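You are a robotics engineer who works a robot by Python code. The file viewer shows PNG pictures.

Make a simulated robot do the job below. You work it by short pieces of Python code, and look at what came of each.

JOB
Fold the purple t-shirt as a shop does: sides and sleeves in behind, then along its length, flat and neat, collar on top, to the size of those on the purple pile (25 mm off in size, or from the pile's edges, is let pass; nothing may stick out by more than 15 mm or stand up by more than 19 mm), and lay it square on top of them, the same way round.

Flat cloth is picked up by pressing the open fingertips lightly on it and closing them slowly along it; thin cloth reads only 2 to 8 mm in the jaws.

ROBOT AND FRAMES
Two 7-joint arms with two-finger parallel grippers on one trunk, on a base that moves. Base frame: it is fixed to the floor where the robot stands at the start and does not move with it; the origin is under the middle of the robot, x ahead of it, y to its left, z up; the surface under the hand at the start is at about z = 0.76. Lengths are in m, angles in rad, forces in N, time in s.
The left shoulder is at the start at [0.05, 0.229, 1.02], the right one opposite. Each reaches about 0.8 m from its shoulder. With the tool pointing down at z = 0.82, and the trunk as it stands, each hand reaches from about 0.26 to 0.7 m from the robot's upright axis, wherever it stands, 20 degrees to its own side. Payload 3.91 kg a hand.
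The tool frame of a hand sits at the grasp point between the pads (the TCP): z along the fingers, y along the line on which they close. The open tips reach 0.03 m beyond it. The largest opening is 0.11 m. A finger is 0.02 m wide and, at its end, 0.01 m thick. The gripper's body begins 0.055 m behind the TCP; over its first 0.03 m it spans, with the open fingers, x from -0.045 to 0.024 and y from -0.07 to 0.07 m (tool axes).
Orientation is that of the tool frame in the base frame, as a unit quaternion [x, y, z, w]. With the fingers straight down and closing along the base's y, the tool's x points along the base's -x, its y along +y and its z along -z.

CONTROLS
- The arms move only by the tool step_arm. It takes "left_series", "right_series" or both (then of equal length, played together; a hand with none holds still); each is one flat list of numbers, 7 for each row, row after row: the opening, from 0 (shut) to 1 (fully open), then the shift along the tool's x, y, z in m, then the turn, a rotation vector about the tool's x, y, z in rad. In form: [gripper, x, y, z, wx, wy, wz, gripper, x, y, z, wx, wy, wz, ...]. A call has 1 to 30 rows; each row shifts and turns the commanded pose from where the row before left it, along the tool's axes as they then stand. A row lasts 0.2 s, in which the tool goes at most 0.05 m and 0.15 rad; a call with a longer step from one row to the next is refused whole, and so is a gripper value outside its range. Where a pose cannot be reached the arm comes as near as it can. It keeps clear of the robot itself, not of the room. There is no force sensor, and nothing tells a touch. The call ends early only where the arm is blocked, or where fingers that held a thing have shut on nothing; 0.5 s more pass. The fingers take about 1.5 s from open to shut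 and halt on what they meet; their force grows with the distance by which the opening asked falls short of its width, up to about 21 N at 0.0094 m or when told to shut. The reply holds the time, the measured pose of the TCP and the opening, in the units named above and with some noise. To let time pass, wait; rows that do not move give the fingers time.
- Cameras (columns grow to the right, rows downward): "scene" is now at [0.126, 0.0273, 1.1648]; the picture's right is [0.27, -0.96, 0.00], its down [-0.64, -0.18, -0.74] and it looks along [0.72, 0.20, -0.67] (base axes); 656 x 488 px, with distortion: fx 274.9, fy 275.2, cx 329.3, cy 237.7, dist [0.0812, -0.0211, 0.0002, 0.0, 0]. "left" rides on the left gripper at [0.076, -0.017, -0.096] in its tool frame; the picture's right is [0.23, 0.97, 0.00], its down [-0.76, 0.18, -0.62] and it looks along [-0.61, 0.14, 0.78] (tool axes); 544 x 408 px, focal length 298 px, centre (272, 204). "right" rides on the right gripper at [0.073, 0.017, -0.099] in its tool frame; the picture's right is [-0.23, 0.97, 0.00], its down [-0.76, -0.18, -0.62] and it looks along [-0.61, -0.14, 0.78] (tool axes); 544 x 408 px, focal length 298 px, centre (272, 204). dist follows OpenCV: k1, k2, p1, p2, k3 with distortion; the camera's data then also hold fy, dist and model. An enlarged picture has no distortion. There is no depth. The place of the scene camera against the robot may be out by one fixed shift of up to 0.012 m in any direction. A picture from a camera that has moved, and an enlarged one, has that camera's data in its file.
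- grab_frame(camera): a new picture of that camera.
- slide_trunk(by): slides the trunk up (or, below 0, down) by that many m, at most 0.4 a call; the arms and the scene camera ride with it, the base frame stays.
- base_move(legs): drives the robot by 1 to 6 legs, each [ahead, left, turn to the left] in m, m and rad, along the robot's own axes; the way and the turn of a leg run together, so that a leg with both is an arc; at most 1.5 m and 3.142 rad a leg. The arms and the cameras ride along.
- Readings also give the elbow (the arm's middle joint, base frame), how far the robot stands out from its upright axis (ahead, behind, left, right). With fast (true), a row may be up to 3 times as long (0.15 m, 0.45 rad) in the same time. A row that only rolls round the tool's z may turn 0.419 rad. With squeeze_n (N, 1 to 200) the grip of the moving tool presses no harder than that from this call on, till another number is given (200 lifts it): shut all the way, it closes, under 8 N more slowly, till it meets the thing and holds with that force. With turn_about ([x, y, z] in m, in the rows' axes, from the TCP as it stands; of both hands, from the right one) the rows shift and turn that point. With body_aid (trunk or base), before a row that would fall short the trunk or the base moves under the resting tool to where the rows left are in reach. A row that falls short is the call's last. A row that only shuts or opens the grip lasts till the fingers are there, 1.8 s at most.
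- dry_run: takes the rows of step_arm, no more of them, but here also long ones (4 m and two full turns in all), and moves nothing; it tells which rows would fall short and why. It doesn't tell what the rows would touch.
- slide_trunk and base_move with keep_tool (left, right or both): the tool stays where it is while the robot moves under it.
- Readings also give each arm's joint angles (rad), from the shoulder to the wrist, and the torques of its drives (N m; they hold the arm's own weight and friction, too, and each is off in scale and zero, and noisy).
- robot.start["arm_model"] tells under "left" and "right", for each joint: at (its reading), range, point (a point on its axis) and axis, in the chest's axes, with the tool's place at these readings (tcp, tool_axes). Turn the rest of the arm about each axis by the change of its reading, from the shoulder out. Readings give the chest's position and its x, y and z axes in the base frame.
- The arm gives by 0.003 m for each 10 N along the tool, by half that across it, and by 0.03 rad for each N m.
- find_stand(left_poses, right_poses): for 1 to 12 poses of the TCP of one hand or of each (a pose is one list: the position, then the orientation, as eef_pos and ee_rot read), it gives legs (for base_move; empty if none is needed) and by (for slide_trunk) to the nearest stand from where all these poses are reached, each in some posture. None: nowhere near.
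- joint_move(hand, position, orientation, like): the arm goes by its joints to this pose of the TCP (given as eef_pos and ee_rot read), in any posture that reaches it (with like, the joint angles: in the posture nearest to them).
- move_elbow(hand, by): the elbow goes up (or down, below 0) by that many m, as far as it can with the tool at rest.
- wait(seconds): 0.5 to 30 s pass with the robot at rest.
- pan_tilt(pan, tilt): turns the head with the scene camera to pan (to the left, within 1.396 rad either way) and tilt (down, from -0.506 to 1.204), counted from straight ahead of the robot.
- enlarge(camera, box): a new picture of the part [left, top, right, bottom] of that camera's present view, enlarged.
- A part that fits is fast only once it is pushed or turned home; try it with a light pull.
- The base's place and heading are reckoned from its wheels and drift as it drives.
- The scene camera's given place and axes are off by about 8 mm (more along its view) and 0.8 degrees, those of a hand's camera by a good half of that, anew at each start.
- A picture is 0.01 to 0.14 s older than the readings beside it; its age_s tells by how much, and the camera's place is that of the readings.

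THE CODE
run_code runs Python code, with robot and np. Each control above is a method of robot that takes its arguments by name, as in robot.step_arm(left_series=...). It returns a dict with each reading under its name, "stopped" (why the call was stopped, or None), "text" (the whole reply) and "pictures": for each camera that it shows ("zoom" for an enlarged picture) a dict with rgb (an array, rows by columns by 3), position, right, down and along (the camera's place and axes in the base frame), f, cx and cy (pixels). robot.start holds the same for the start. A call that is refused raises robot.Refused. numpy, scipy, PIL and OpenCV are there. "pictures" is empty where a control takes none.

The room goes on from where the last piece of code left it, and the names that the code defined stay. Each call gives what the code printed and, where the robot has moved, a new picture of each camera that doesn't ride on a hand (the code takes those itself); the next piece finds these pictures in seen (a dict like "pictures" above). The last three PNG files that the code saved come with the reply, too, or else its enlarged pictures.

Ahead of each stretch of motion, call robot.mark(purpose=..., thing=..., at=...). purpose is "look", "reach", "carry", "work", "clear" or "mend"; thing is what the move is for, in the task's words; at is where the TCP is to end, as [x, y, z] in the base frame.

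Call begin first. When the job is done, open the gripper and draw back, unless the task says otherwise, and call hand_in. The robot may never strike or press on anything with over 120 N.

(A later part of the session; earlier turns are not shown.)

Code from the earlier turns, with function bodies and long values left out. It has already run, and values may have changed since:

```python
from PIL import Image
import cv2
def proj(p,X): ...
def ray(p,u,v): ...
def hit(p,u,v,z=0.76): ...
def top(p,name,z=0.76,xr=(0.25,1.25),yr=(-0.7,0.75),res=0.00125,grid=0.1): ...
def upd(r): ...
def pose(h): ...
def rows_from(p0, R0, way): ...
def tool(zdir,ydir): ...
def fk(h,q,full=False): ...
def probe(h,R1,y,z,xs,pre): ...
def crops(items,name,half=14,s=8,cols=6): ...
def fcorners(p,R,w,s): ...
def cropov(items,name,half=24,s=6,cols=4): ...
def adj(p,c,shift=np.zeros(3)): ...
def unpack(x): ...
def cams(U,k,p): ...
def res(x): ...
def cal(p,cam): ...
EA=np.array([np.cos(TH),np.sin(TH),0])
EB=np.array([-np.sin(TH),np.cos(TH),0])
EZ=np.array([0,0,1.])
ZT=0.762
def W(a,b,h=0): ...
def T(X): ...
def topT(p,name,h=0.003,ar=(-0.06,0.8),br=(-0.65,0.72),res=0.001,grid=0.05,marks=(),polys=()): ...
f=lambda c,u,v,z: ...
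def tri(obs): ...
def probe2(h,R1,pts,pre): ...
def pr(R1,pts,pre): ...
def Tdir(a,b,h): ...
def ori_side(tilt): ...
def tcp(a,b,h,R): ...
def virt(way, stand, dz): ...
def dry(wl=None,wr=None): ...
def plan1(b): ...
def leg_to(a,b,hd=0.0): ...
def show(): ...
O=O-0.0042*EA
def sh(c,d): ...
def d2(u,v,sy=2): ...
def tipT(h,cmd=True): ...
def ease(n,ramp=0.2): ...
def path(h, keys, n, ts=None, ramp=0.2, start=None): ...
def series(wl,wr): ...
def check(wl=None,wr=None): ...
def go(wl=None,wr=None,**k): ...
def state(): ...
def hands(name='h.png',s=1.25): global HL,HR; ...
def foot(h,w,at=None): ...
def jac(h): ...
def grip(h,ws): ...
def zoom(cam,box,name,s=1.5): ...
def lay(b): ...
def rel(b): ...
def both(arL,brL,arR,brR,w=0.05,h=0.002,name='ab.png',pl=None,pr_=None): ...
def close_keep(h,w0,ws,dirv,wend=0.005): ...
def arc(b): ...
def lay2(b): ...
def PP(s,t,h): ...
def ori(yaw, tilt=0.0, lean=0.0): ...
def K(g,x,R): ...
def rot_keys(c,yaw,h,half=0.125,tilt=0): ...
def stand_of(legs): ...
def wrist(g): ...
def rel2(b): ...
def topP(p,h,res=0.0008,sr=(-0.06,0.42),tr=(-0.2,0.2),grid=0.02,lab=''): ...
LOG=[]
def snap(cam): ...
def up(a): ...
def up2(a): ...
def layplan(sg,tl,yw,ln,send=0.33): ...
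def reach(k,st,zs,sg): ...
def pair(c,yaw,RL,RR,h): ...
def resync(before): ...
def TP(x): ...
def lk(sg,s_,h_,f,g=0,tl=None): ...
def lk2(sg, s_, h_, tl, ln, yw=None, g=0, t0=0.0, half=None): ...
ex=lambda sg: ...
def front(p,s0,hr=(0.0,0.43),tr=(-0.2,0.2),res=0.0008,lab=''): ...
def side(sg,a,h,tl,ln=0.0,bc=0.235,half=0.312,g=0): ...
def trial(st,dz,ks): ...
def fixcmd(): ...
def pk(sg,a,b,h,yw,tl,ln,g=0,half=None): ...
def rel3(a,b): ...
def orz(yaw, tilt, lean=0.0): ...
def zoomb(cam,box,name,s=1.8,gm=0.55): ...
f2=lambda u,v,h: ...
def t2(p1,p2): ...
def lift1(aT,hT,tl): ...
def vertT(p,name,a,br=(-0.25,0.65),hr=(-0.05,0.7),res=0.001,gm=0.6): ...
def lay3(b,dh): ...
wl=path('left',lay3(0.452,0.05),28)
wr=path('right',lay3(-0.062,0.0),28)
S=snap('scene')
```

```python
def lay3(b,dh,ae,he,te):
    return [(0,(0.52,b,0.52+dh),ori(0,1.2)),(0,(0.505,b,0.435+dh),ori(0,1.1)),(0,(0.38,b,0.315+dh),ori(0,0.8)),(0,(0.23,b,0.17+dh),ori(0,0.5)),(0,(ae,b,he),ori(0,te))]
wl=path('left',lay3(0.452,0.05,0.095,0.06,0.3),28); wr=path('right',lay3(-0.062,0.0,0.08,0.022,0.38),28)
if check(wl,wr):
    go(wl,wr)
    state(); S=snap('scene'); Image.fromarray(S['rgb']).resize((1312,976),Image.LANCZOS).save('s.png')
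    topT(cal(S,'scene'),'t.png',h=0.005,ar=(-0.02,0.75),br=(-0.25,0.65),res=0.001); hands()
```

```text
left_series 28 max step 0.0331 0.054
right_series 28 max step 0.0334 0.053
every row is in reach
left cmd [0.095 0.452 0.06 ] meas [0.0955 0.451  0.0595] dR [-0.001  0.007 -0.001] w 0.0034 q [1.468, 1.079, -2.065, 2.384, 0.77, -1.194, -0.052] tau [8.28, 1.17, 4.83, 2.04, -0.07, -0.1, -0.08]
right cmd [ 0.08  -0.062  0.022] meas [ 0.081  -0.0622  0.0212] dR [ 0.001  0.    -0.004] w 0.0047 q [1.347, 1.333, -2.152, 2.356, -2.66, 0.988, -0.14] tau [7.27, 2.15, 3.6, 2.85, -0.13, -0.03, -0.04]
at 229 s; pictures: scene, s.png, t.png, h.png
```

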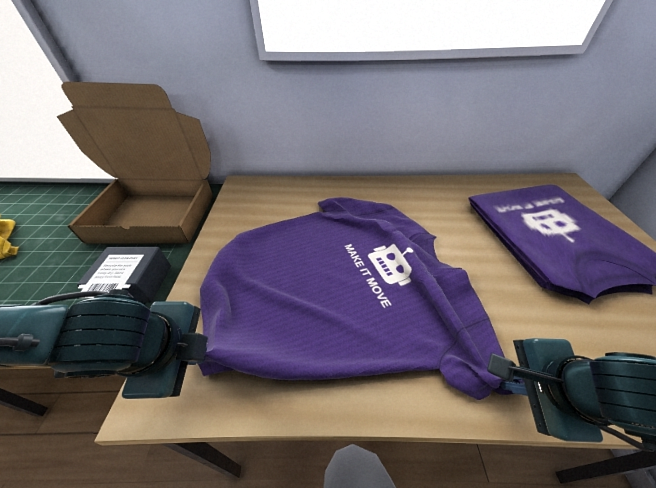

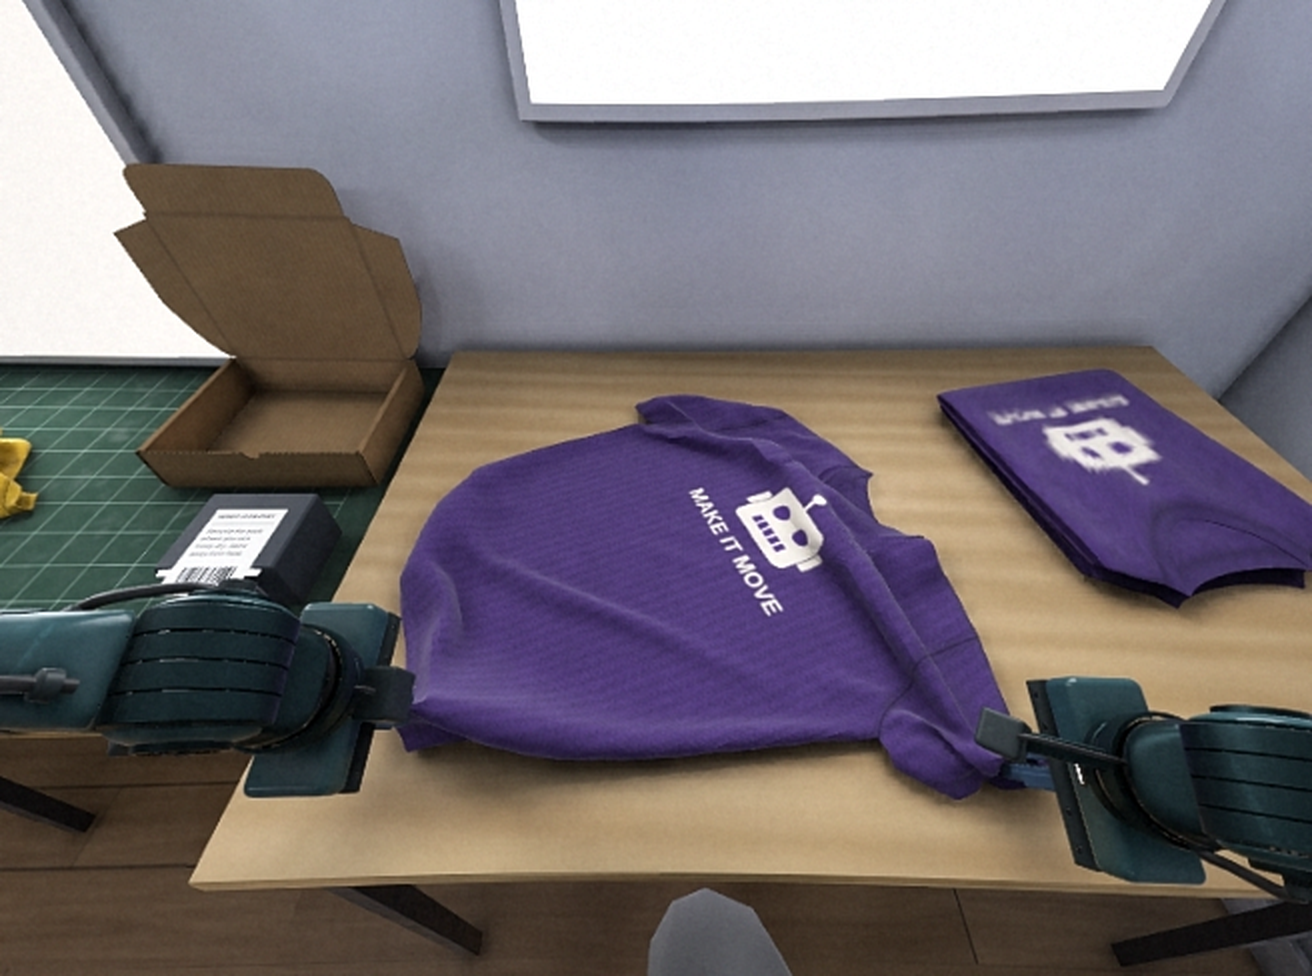

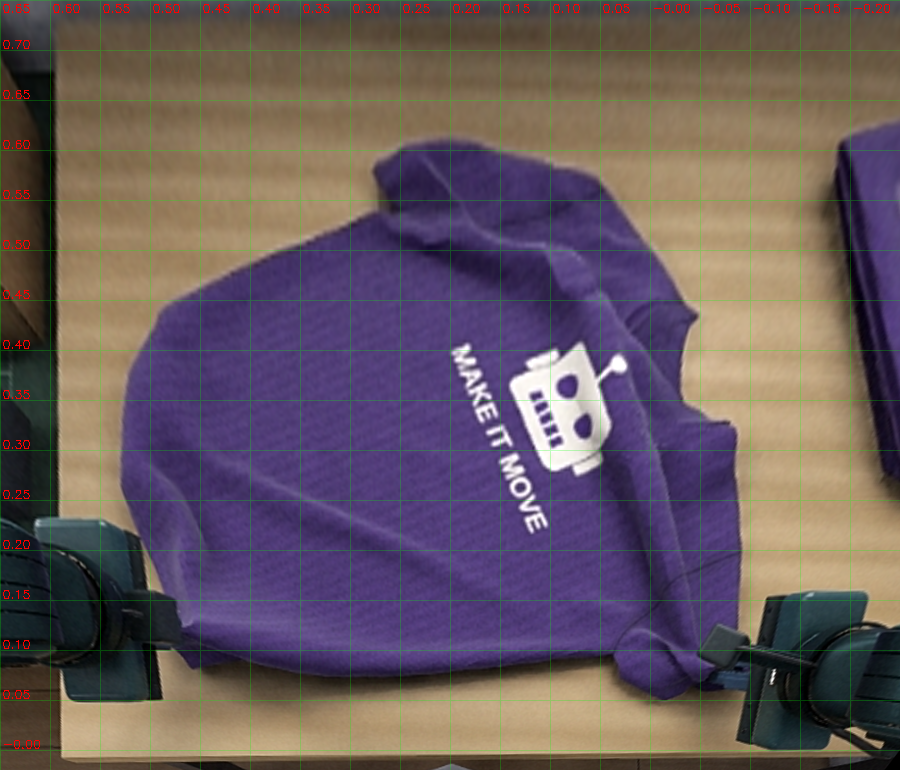

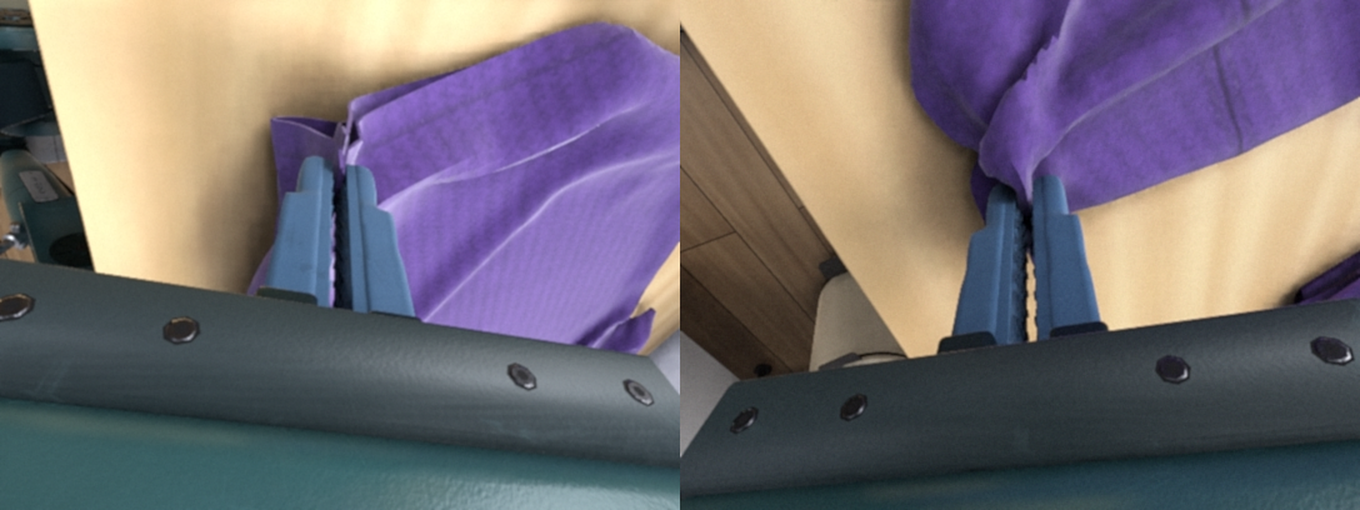

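```python
wr=path('right',[(0.022,(0.078,-0.062,0.023),ori(0,0.38)),(0.045,(0.074,-0.066,0.03),ori(0,0.32)),(0.05,(0.078,-0.074,0.065),ori(0.03,0.2)),(0.05,(0.19,-0.078,0.085),ori(0.2,0.05)),(0.05,(0.276,-0.07,0.05),ori(0.35))],14,ts=[0.15,0.32,0.48,0.75,1.0],ramp=0.1)
robot.mark(purpose="reach",thing="purple t-shirt",at=[float(x) for x in wr[-1][1]])
if check(None,wr): go(None,wr)
state(); hands()
topT(cal(HR,'right'),'b.png',h=0.004,ar=(0.16,0.40),br=(-0.13,0.07),res=0.0003,grid=0.02,polys=foot('right',0.05))
```

```text
right_series 14 max step 0.0409 0.064
every row is in reach
left cmd [0.095 0.452 0.06 ] meas [0.096  0.4512 0.0596] dR [-0.001  0.007 -0.001] w 0.0034 q [1.471, 1.079, -2.063, 2.384, 0.775, -1.196, -0.056] tau [8.13, 1.78, 4.68, 2.3, -0.19, 0.03, -0.04]
right cmd [ 0.276 -0.07   0.05 ] meas [ 0.277  -0.0689  0.0499] dR [ 0.002 -0.001  0.002] w 0.0499 q [1.504, 0.799, -1.913, 1.396, -1.548, 1.18, -1.314] tau [14.95, 1.15, 5.4, -0.07, -0.03, -0.15, 0.07]
at 232 s; pictures: scene, h.png, b.png
```

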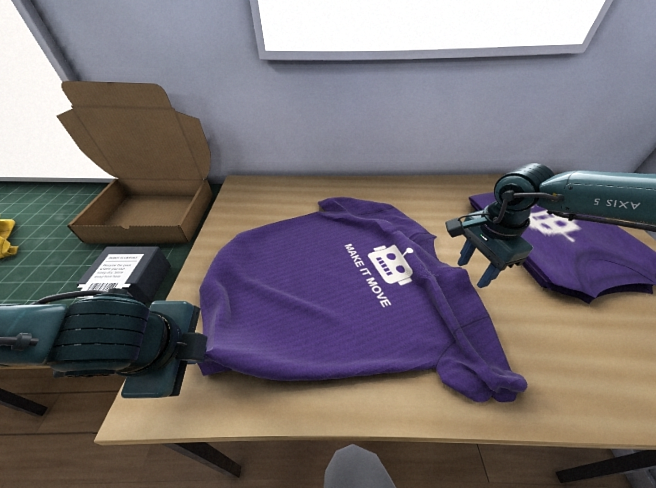

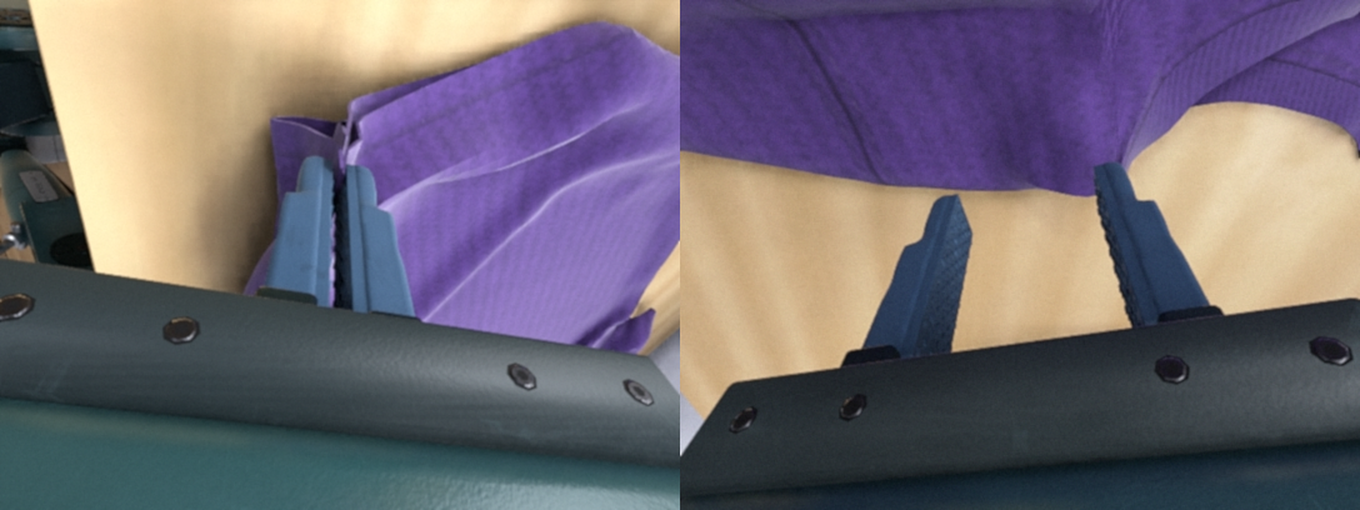

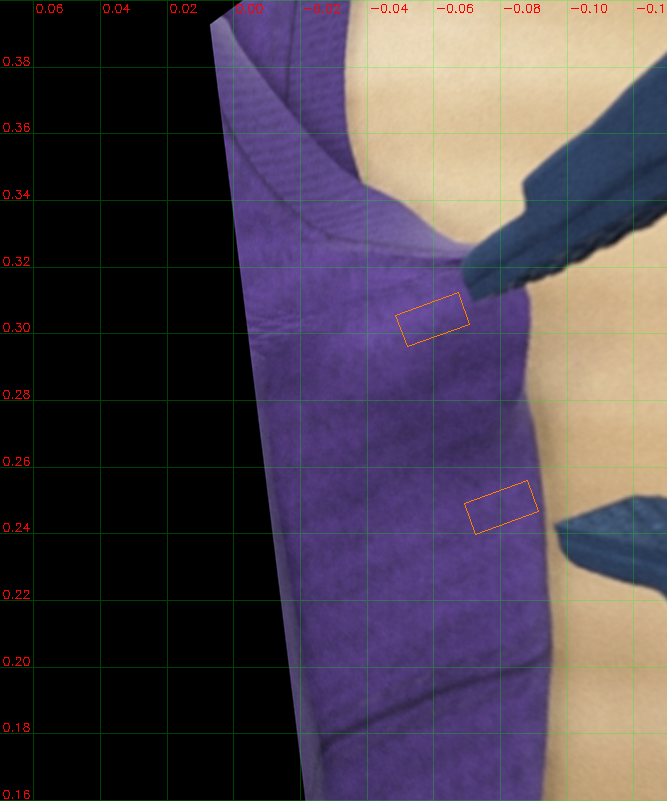

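```python
RR2=ori(0.45); PR2=(0.2755,-0.067)
wr=path('right',[(0.047,(*PR2,0.0),RR2)],4)
wr+=[(w/0.11,wr[-1][1],wr[-1][2]) for w in [0.047,0.043,0.038,0.033,0.028,0.023,0.018,0.013,0.008,0,0]]
robot.mark(purpose="reach",thing="purple t-shirt",at=[float(x) for x in wr[-1][1]])
if check(None,wr): go(None,wr)
state(); hands(); Z=zoomb('scene',[400,220,560,380],'z1.png',1.6,0.7)
```

```text
right_series 15 max step 0.0141 0.028
every row is in reach
left cmd [0.095 0.452 0.06 ] meas [0.0956 0.4514 0.0598] dR [-0.002  0.008 -0.001] w 0.0034 q [1.471, 1.079, -2.063, 2.384, 0.775, -1.196, -0.056] tau [7.99, 1.54, 4.72, 2.34, -0.13, -0.03, -0.04]
right cmd [ 0.2755 -0.067   0.    ] meas [ 0.2784 -0.0658  0.0039] dR [-0.011 -0.008  0.001] w 0.0047 q [1.407, 0.752, -1.92, 1.323, -1.588, 1.086, -1.417] tau [11.2, 0.59, 2.66, 0.06, 0.13, 0.2, 0.0]
at 237 s; pictures: scene, h.png, z1.png
```

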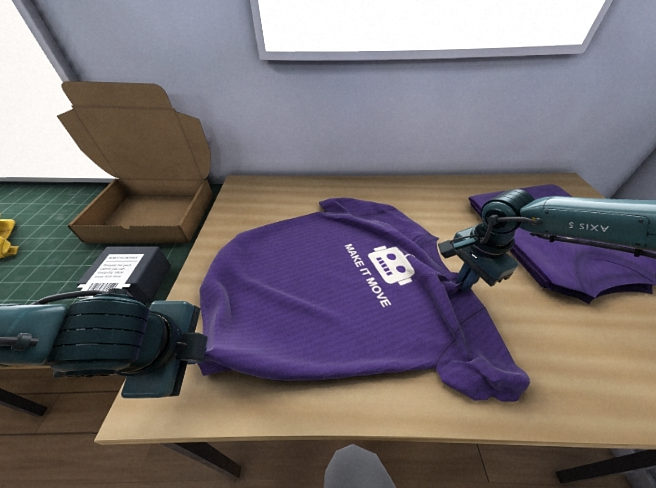

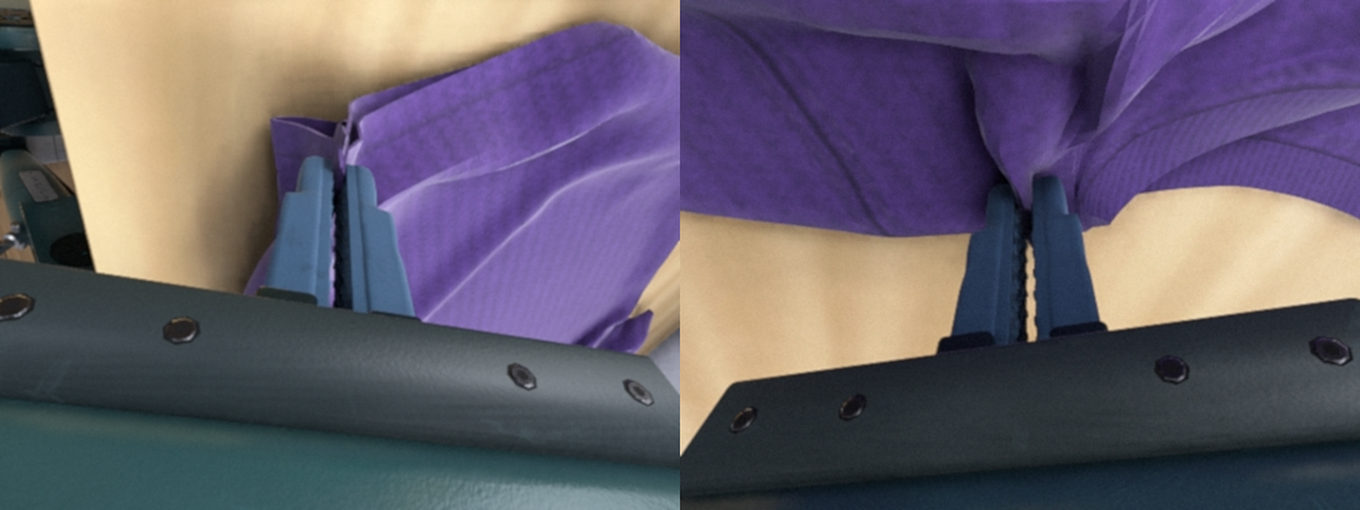

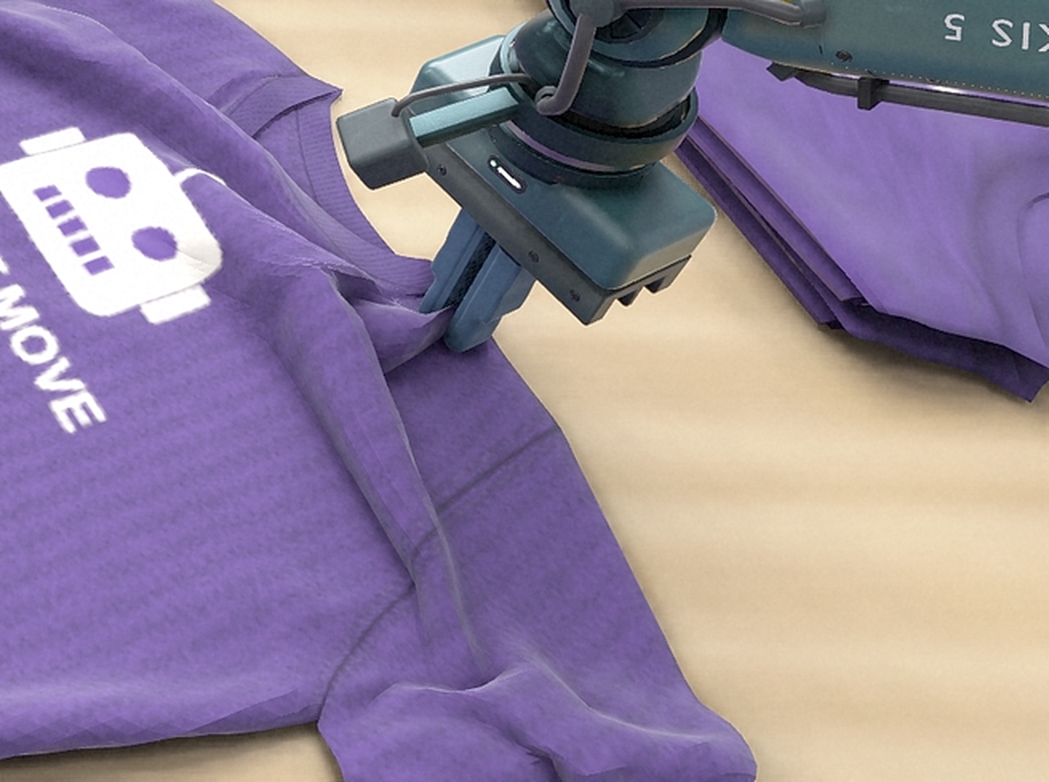

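```python
BL,BR=0.518,-0.094
wl=path('left',[(0,(0.25,0.488,0.19),ori(0,0.45)),(0,(0.40,BL-0.003,0.41),ori(0,0.9)),(0,(0.515,BL,0.565),ori(0,1.2))],22,ts=[0.33,0.7,1])
wr=path('right',[(0,(0.31,-0.082,0.17),ori(0.2,0.35)),(0,(0.41,BR+0.002,0.40),ori(0.03,0.88)),(0,(0.515,BR,0.56),ori(0,1.2))],22,ts=[0.33,0.7,1])
print([round(float(np.linalg.norm((a[1]+a[2].apply([0,0,.03]))-(b[1]+b[2].apply([0,0,.03])))),3) for a,b in zip(wl,wr)][::3])
robot.mark(purpose="work",thing="purple t-shirt",at=[float(x) for x in wr[-1][1]])
if check(wl,wr):
    go(wl,wr)
    state(); S=snap('scene'); vertT(cal(S,'scene'),'v.png',0.525); hands()
```

```text
[0.553, 0.557, 0.57, 0.586, 0.602, 0.609, 0.612, 0.612]
left_series 22 max step 0.0383 0.065
right_series 22 max step 0.0359 0.08
every row is in reach
left cmd [0.515 0.518 0.565] meas [0.5144 0.5167 0.5654] dR [-0.004  0.008  0.   ] w 0.0034 q [2.019, 0.578, -1.59, 0.967, 1.229, -0.871, -1.049] tau [15.78, -0.2, 5.76, -0.53, -0.51, 0.94, 0.01]
right cmd [ 0.515 -0.094  0.56 ] meas [ 0.5153 -0.0923  0.5601] dR [ 0.     0.004 -0.003] w 0.0047 q [1.993, 0.635, -1.546, 0.955, -1.881, 0.862, -1.145] tau [16.97, -1.74, 4.96, -0.44, -0.45, -1.1, 0.07]
at 243 s; pictures: scene, v.png, h.png
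```

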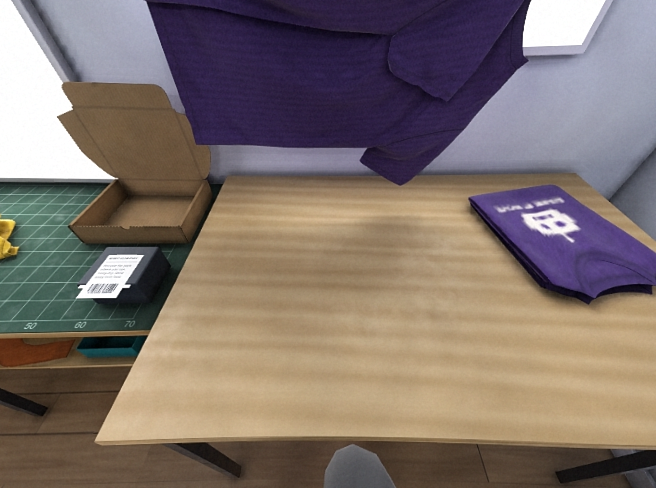

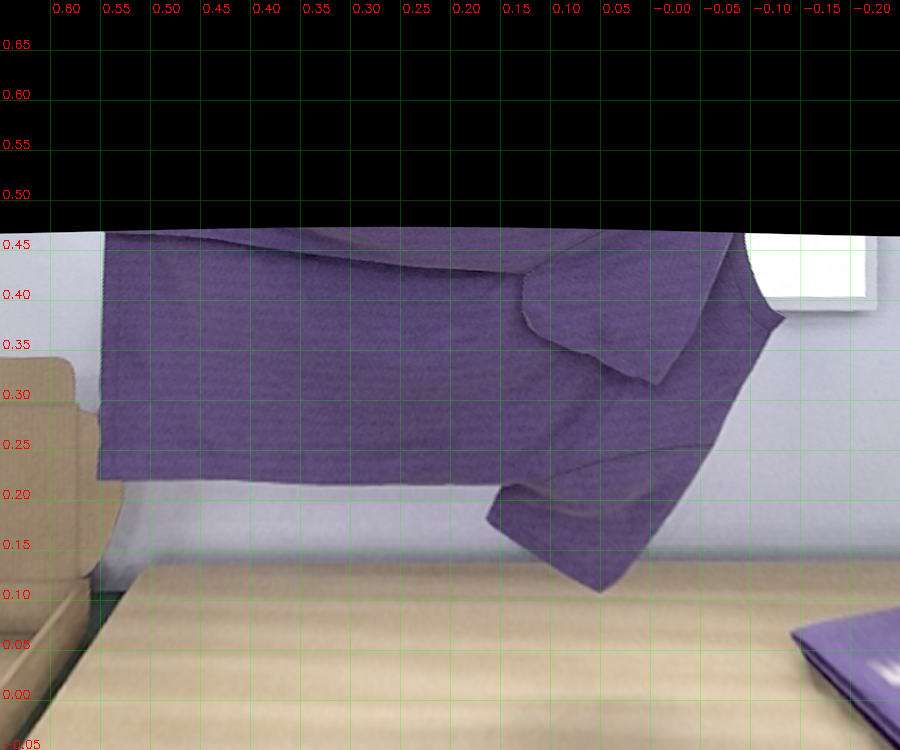

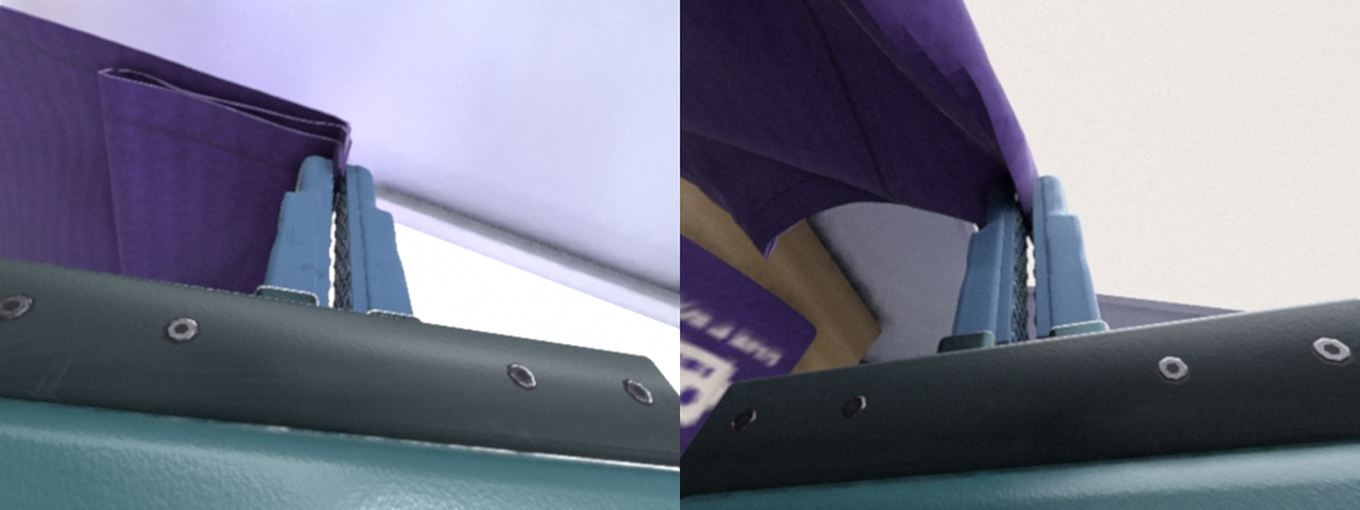

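```python
def lay4(b): return [(0,(0.513,b,0.485),ori(0,1.15)),(0,(0.48,b,0.41),ori(0,1.05)),(0,(0.385,b,0.30),ori(0,0.87)),(0,(0.295,b,0.21),ori(0,0.7)),(0,(0.17,b,0.10),ori(0,0.53)),(0,(0.078,b,0.016),ori(0,0.45))]
wl=path('left',lay4(BL),30); wr=path('right',lay4(BR),30)
robot.mark(purpose="work",thing="purple t-shirt",at=[float(x) for x in wr[-1][1]])
if check(wl,wr):
    go(wl,wr)
    state(); S=snap('scene'); Image.fromarray(S['rgb']).resize((1312,976),Image.LANCZOS).save('s.png')
    topT(cal(S,'scene'),'t.png',h=0.005,ar=(-0.02,0.75),br=(-0.25,0.65),res=0.001); hands()
```

```text
left_series 30 max step 0.0285 0.037
right_series 30 max step 0.0283 0.037
every row is in reach
left cmd [0.078 0.518 0.016] meas [0.0786 0.5172 0.0163] dR [-0.005  0.006 -0.004] w 0.0034 q [1.272, 1.337, -2.149, 2.363, 0.302, -0.983, -0.04] tau [5.23, 3.59, 3.82, 3.25, -0.08, -0.02, -0.05]
right cmd [ 0.078 -0.094  0.016] meas [ 0.0791 -0.0942  0.0155] dR [ 0.002  0.002 -0.004] w 0.0047 q [1.18, 1.463, -2.037, 2.33, -2.789, 0.874, -0.182] tau [6.36, 2.62, 3.54, 2.66, -0.11, -0.04, 0.02]
at 250 s; pictures: scene, s.png, t.png, h.png
```

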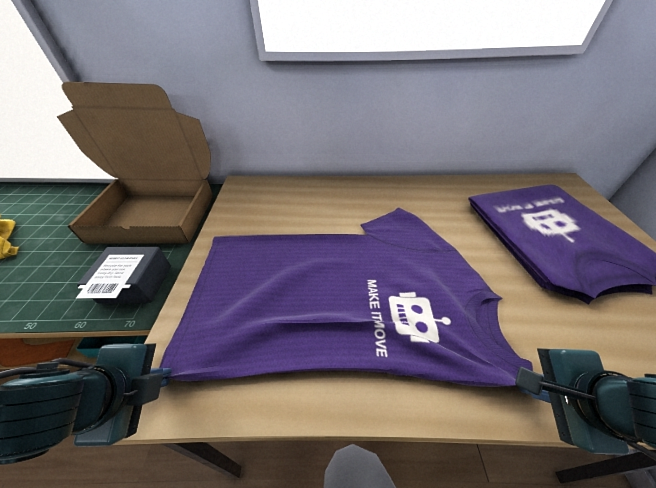

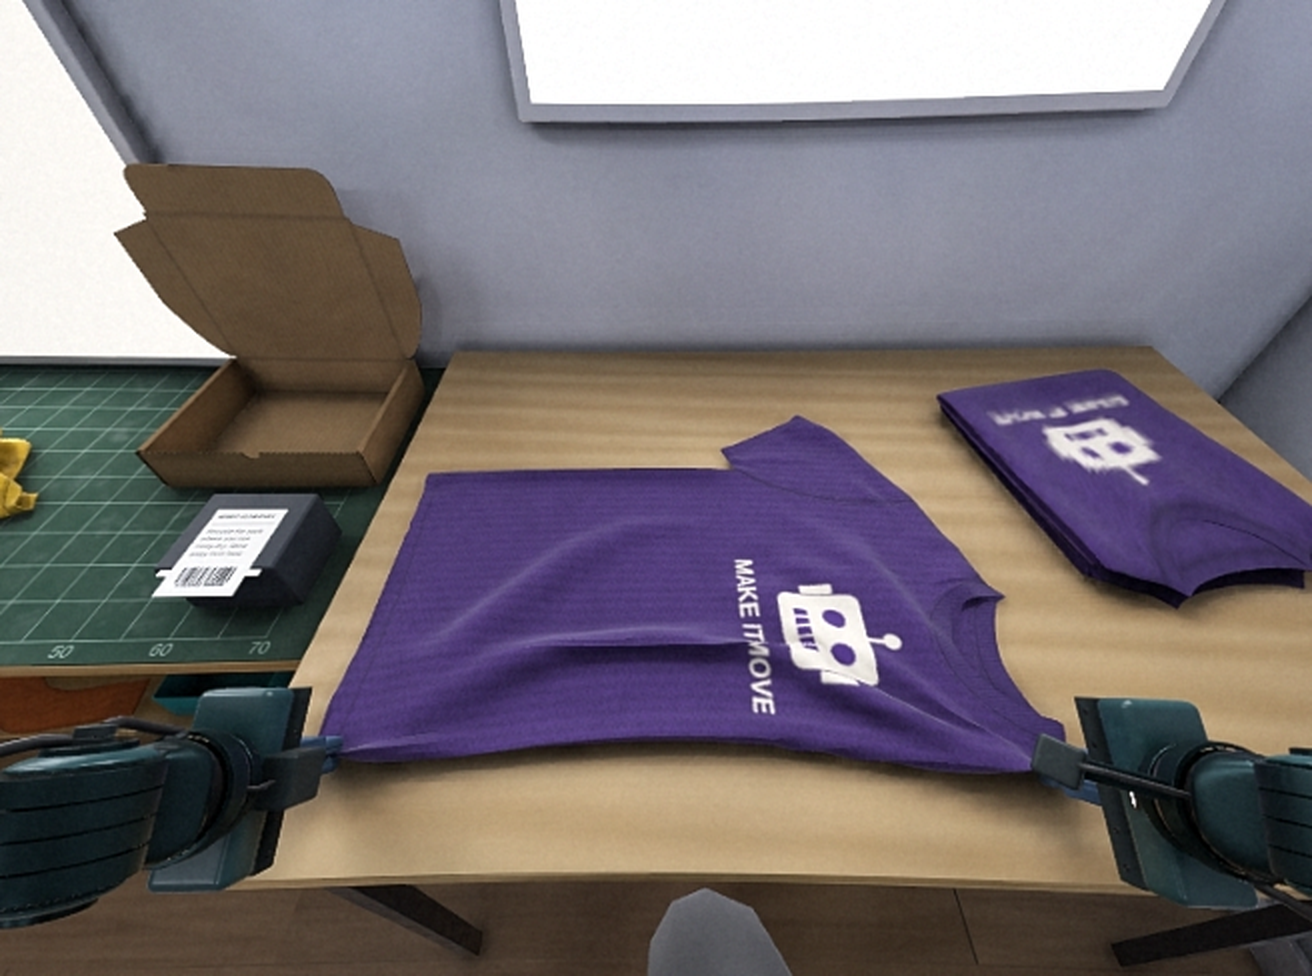

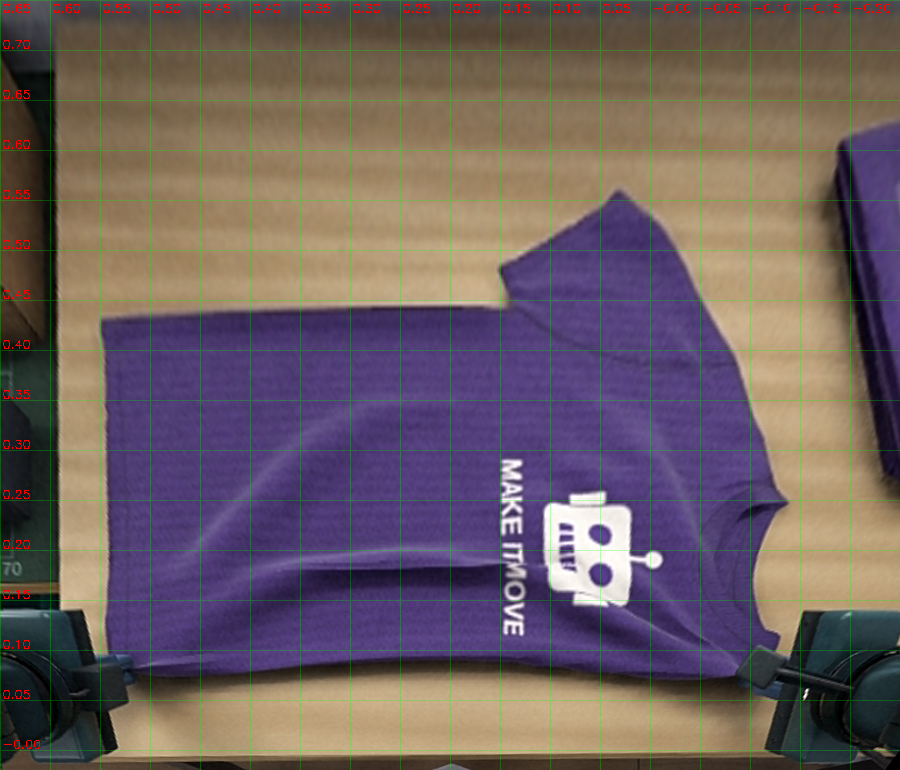

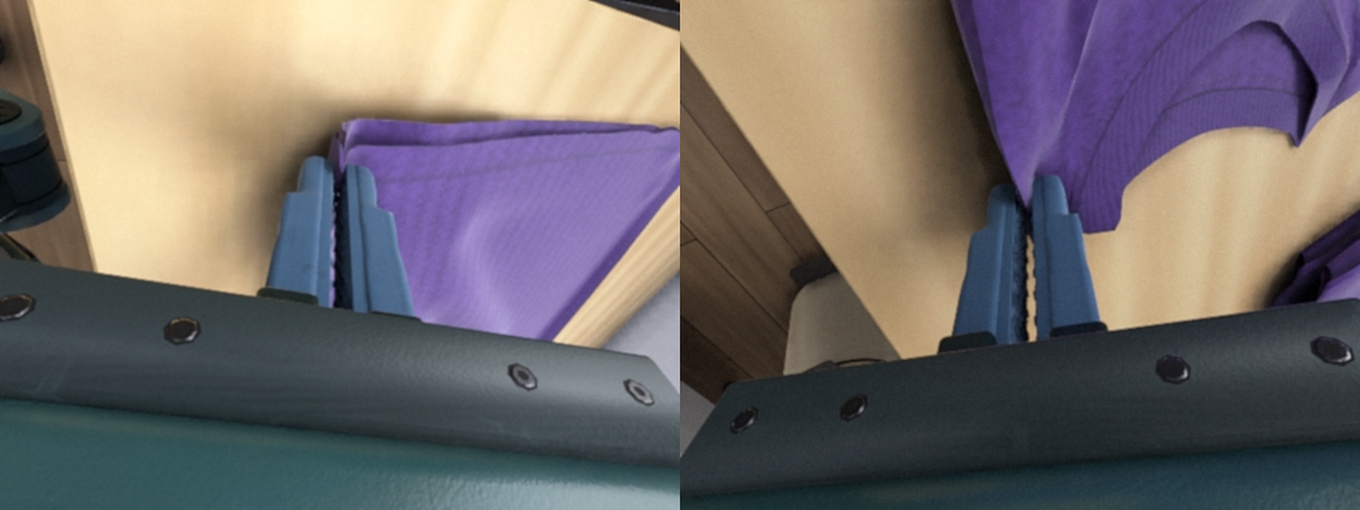

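```python
print([(i,round(l[0]),l[1]) for i,l in enumerate(LOG)][:40])
def mont(ids,name,w=2):
    ims=[np.array(Image.fromarray(LOG[i][2]['rgb']).resize((656,488))) for i in ids]
    for im,i in zip(ims,ids): cv2.putText(im,f'{i} t={LOG[i][0]:.0f}',(5,20),0,0.6,(255,255,0),2)
    while len(ims)%w: ims.append(ims[0]*0)
    Image.fromarray(np.vstack([np.hstack(ims[k:k+w]) for k in range(0,len(ims),w)])).save(name)
mont([14,17,22,25],'m1.png'); mont([26,29,32,37],'m2.png'); mont([46,49,52,55],'m3.png')
import glob; print(glob.glob('*.png'))
```

```text
[(0, 67, 'left'), (1, 67, 'right'), (2, 69, 'left'), (3, 69, 'right'), (4, 72, 'left'), (5, 72, 'right'), (6, 76, 'left'), (7, 76, 'right'), (8, 80, 'left'), (9, 80, 'right'), (10, 85, 'left'), (11, 85, 'right'), (12, 91, 'left'), (13, 91, 'right'), (14, 91, 'scene'), (15, 96, 'left'), (16, 96, 'right'), (17, 96, 'scene'), (18, 99, 'left'), (19, 99, 'right'), (20, 104, 'left'), (21, 104, 'right'), (22, 104, 'scene'), (23, 109, 'left'), (24, 109, 'right'), (25, 109, 'scene'), (26, 116, 'scene'), (27, 127, 'left'), (28, 127, 'right'), (29, 127, 'scene'), (30, 132, 'left'), (31, 132, 'right'), (32, 132, 'scene'), (33, 138, 'left'), (34, 138, 'right'), (35, 142, 'left'), (36, 142, 'right'), (37, 142, 'scene'), (38, 146, 'left'), (39, 146, 'right')]
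['left0.png', 't.png', 'm2.png', 't0.png', 'a.png', 'p2.png', 'c2.png', 'c.png', 's.png', 'h.png', 'top2.png', 'p.png', 's2.png', 'z3.png', 'z1.png', 's1.png', 'v.png', 'm1.png', 'right0.png', 'top1.png', 'scene0.png', 'z4.png', 'ab.png', 'c1.png', 'm3.png', 'z2.png', 'top0.png', 't1.png', 'b.png']
at 250 s; pictures: m1.png, m2.png, m3.png
```

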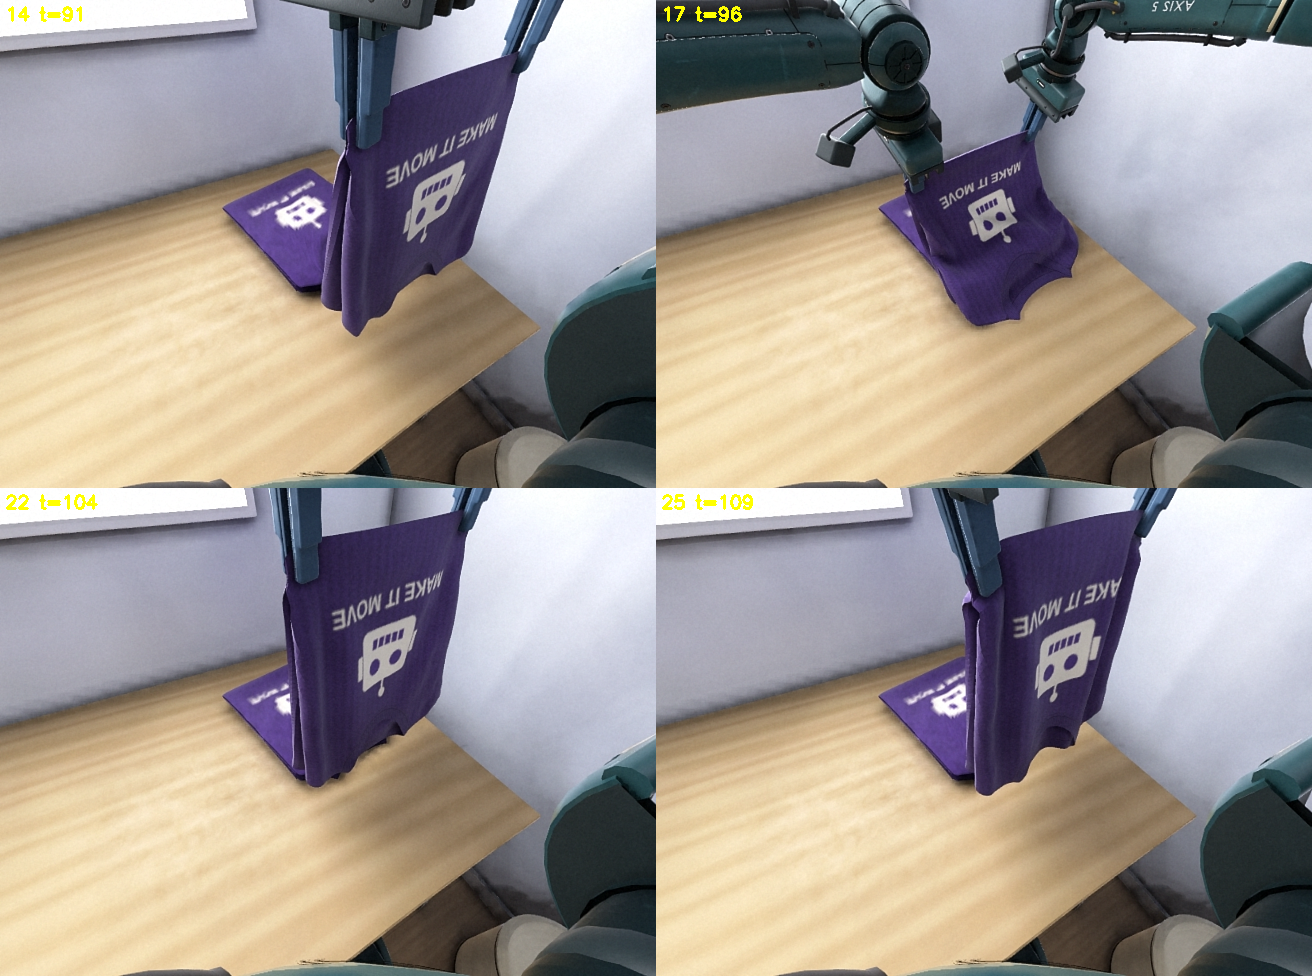

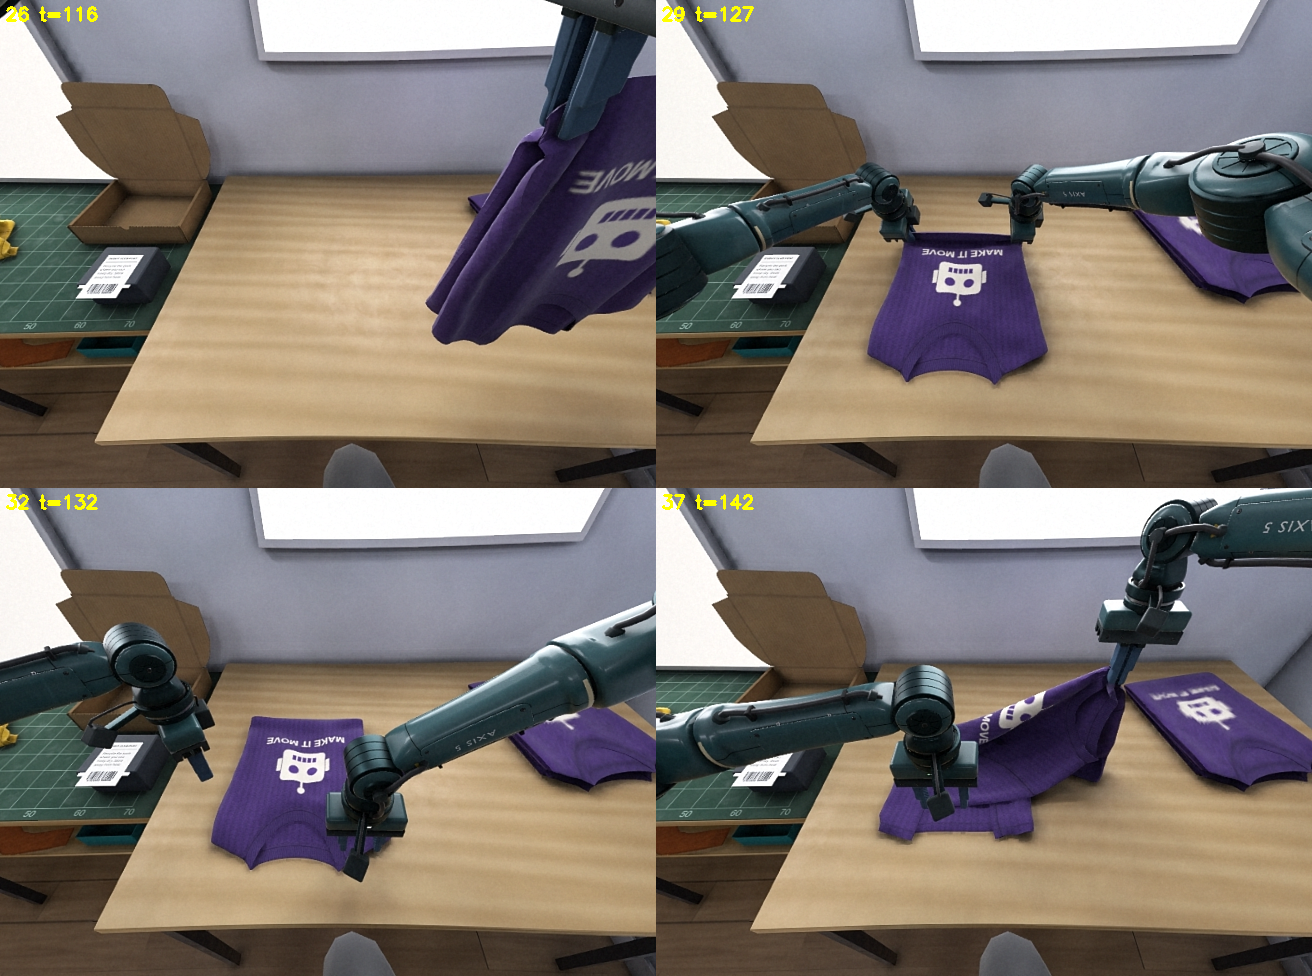

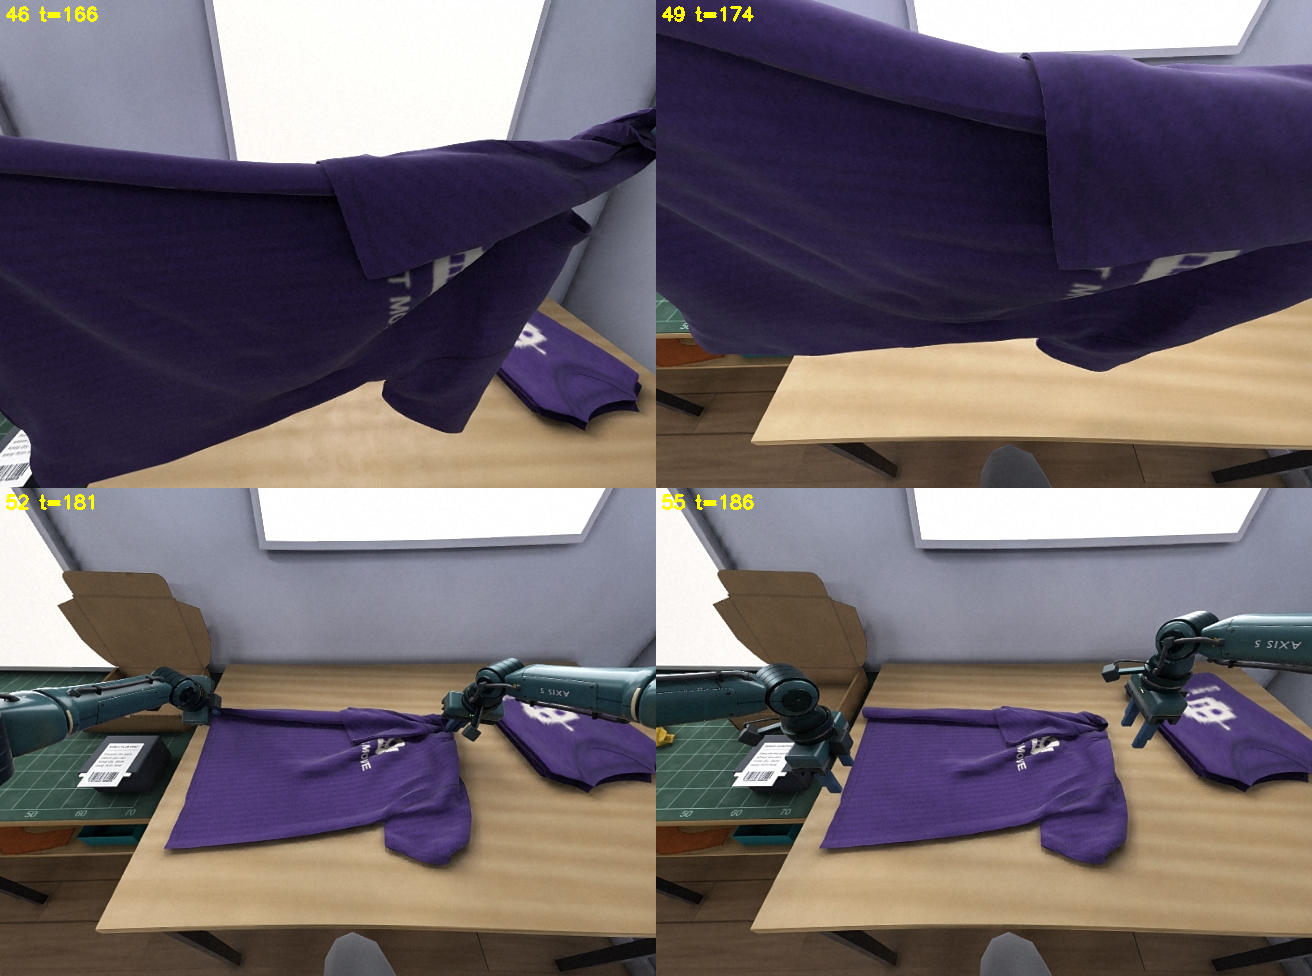

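```python
Z=zoomb('scene',[230,250,470,410],'z1.png',2.0,0.6)
topT(cal(Z,'scene'),'c.png',h=0.006,ar=(0.04,0.36),br=(-0.05,0.42),res=0.0004,grid=0.02)
im=Image.open('top0.png'); print(im.size); im.save('z3.png')
```

```text
(1160, 800)
at 250 s; pictures: z1.png, c.png, z3.png
```

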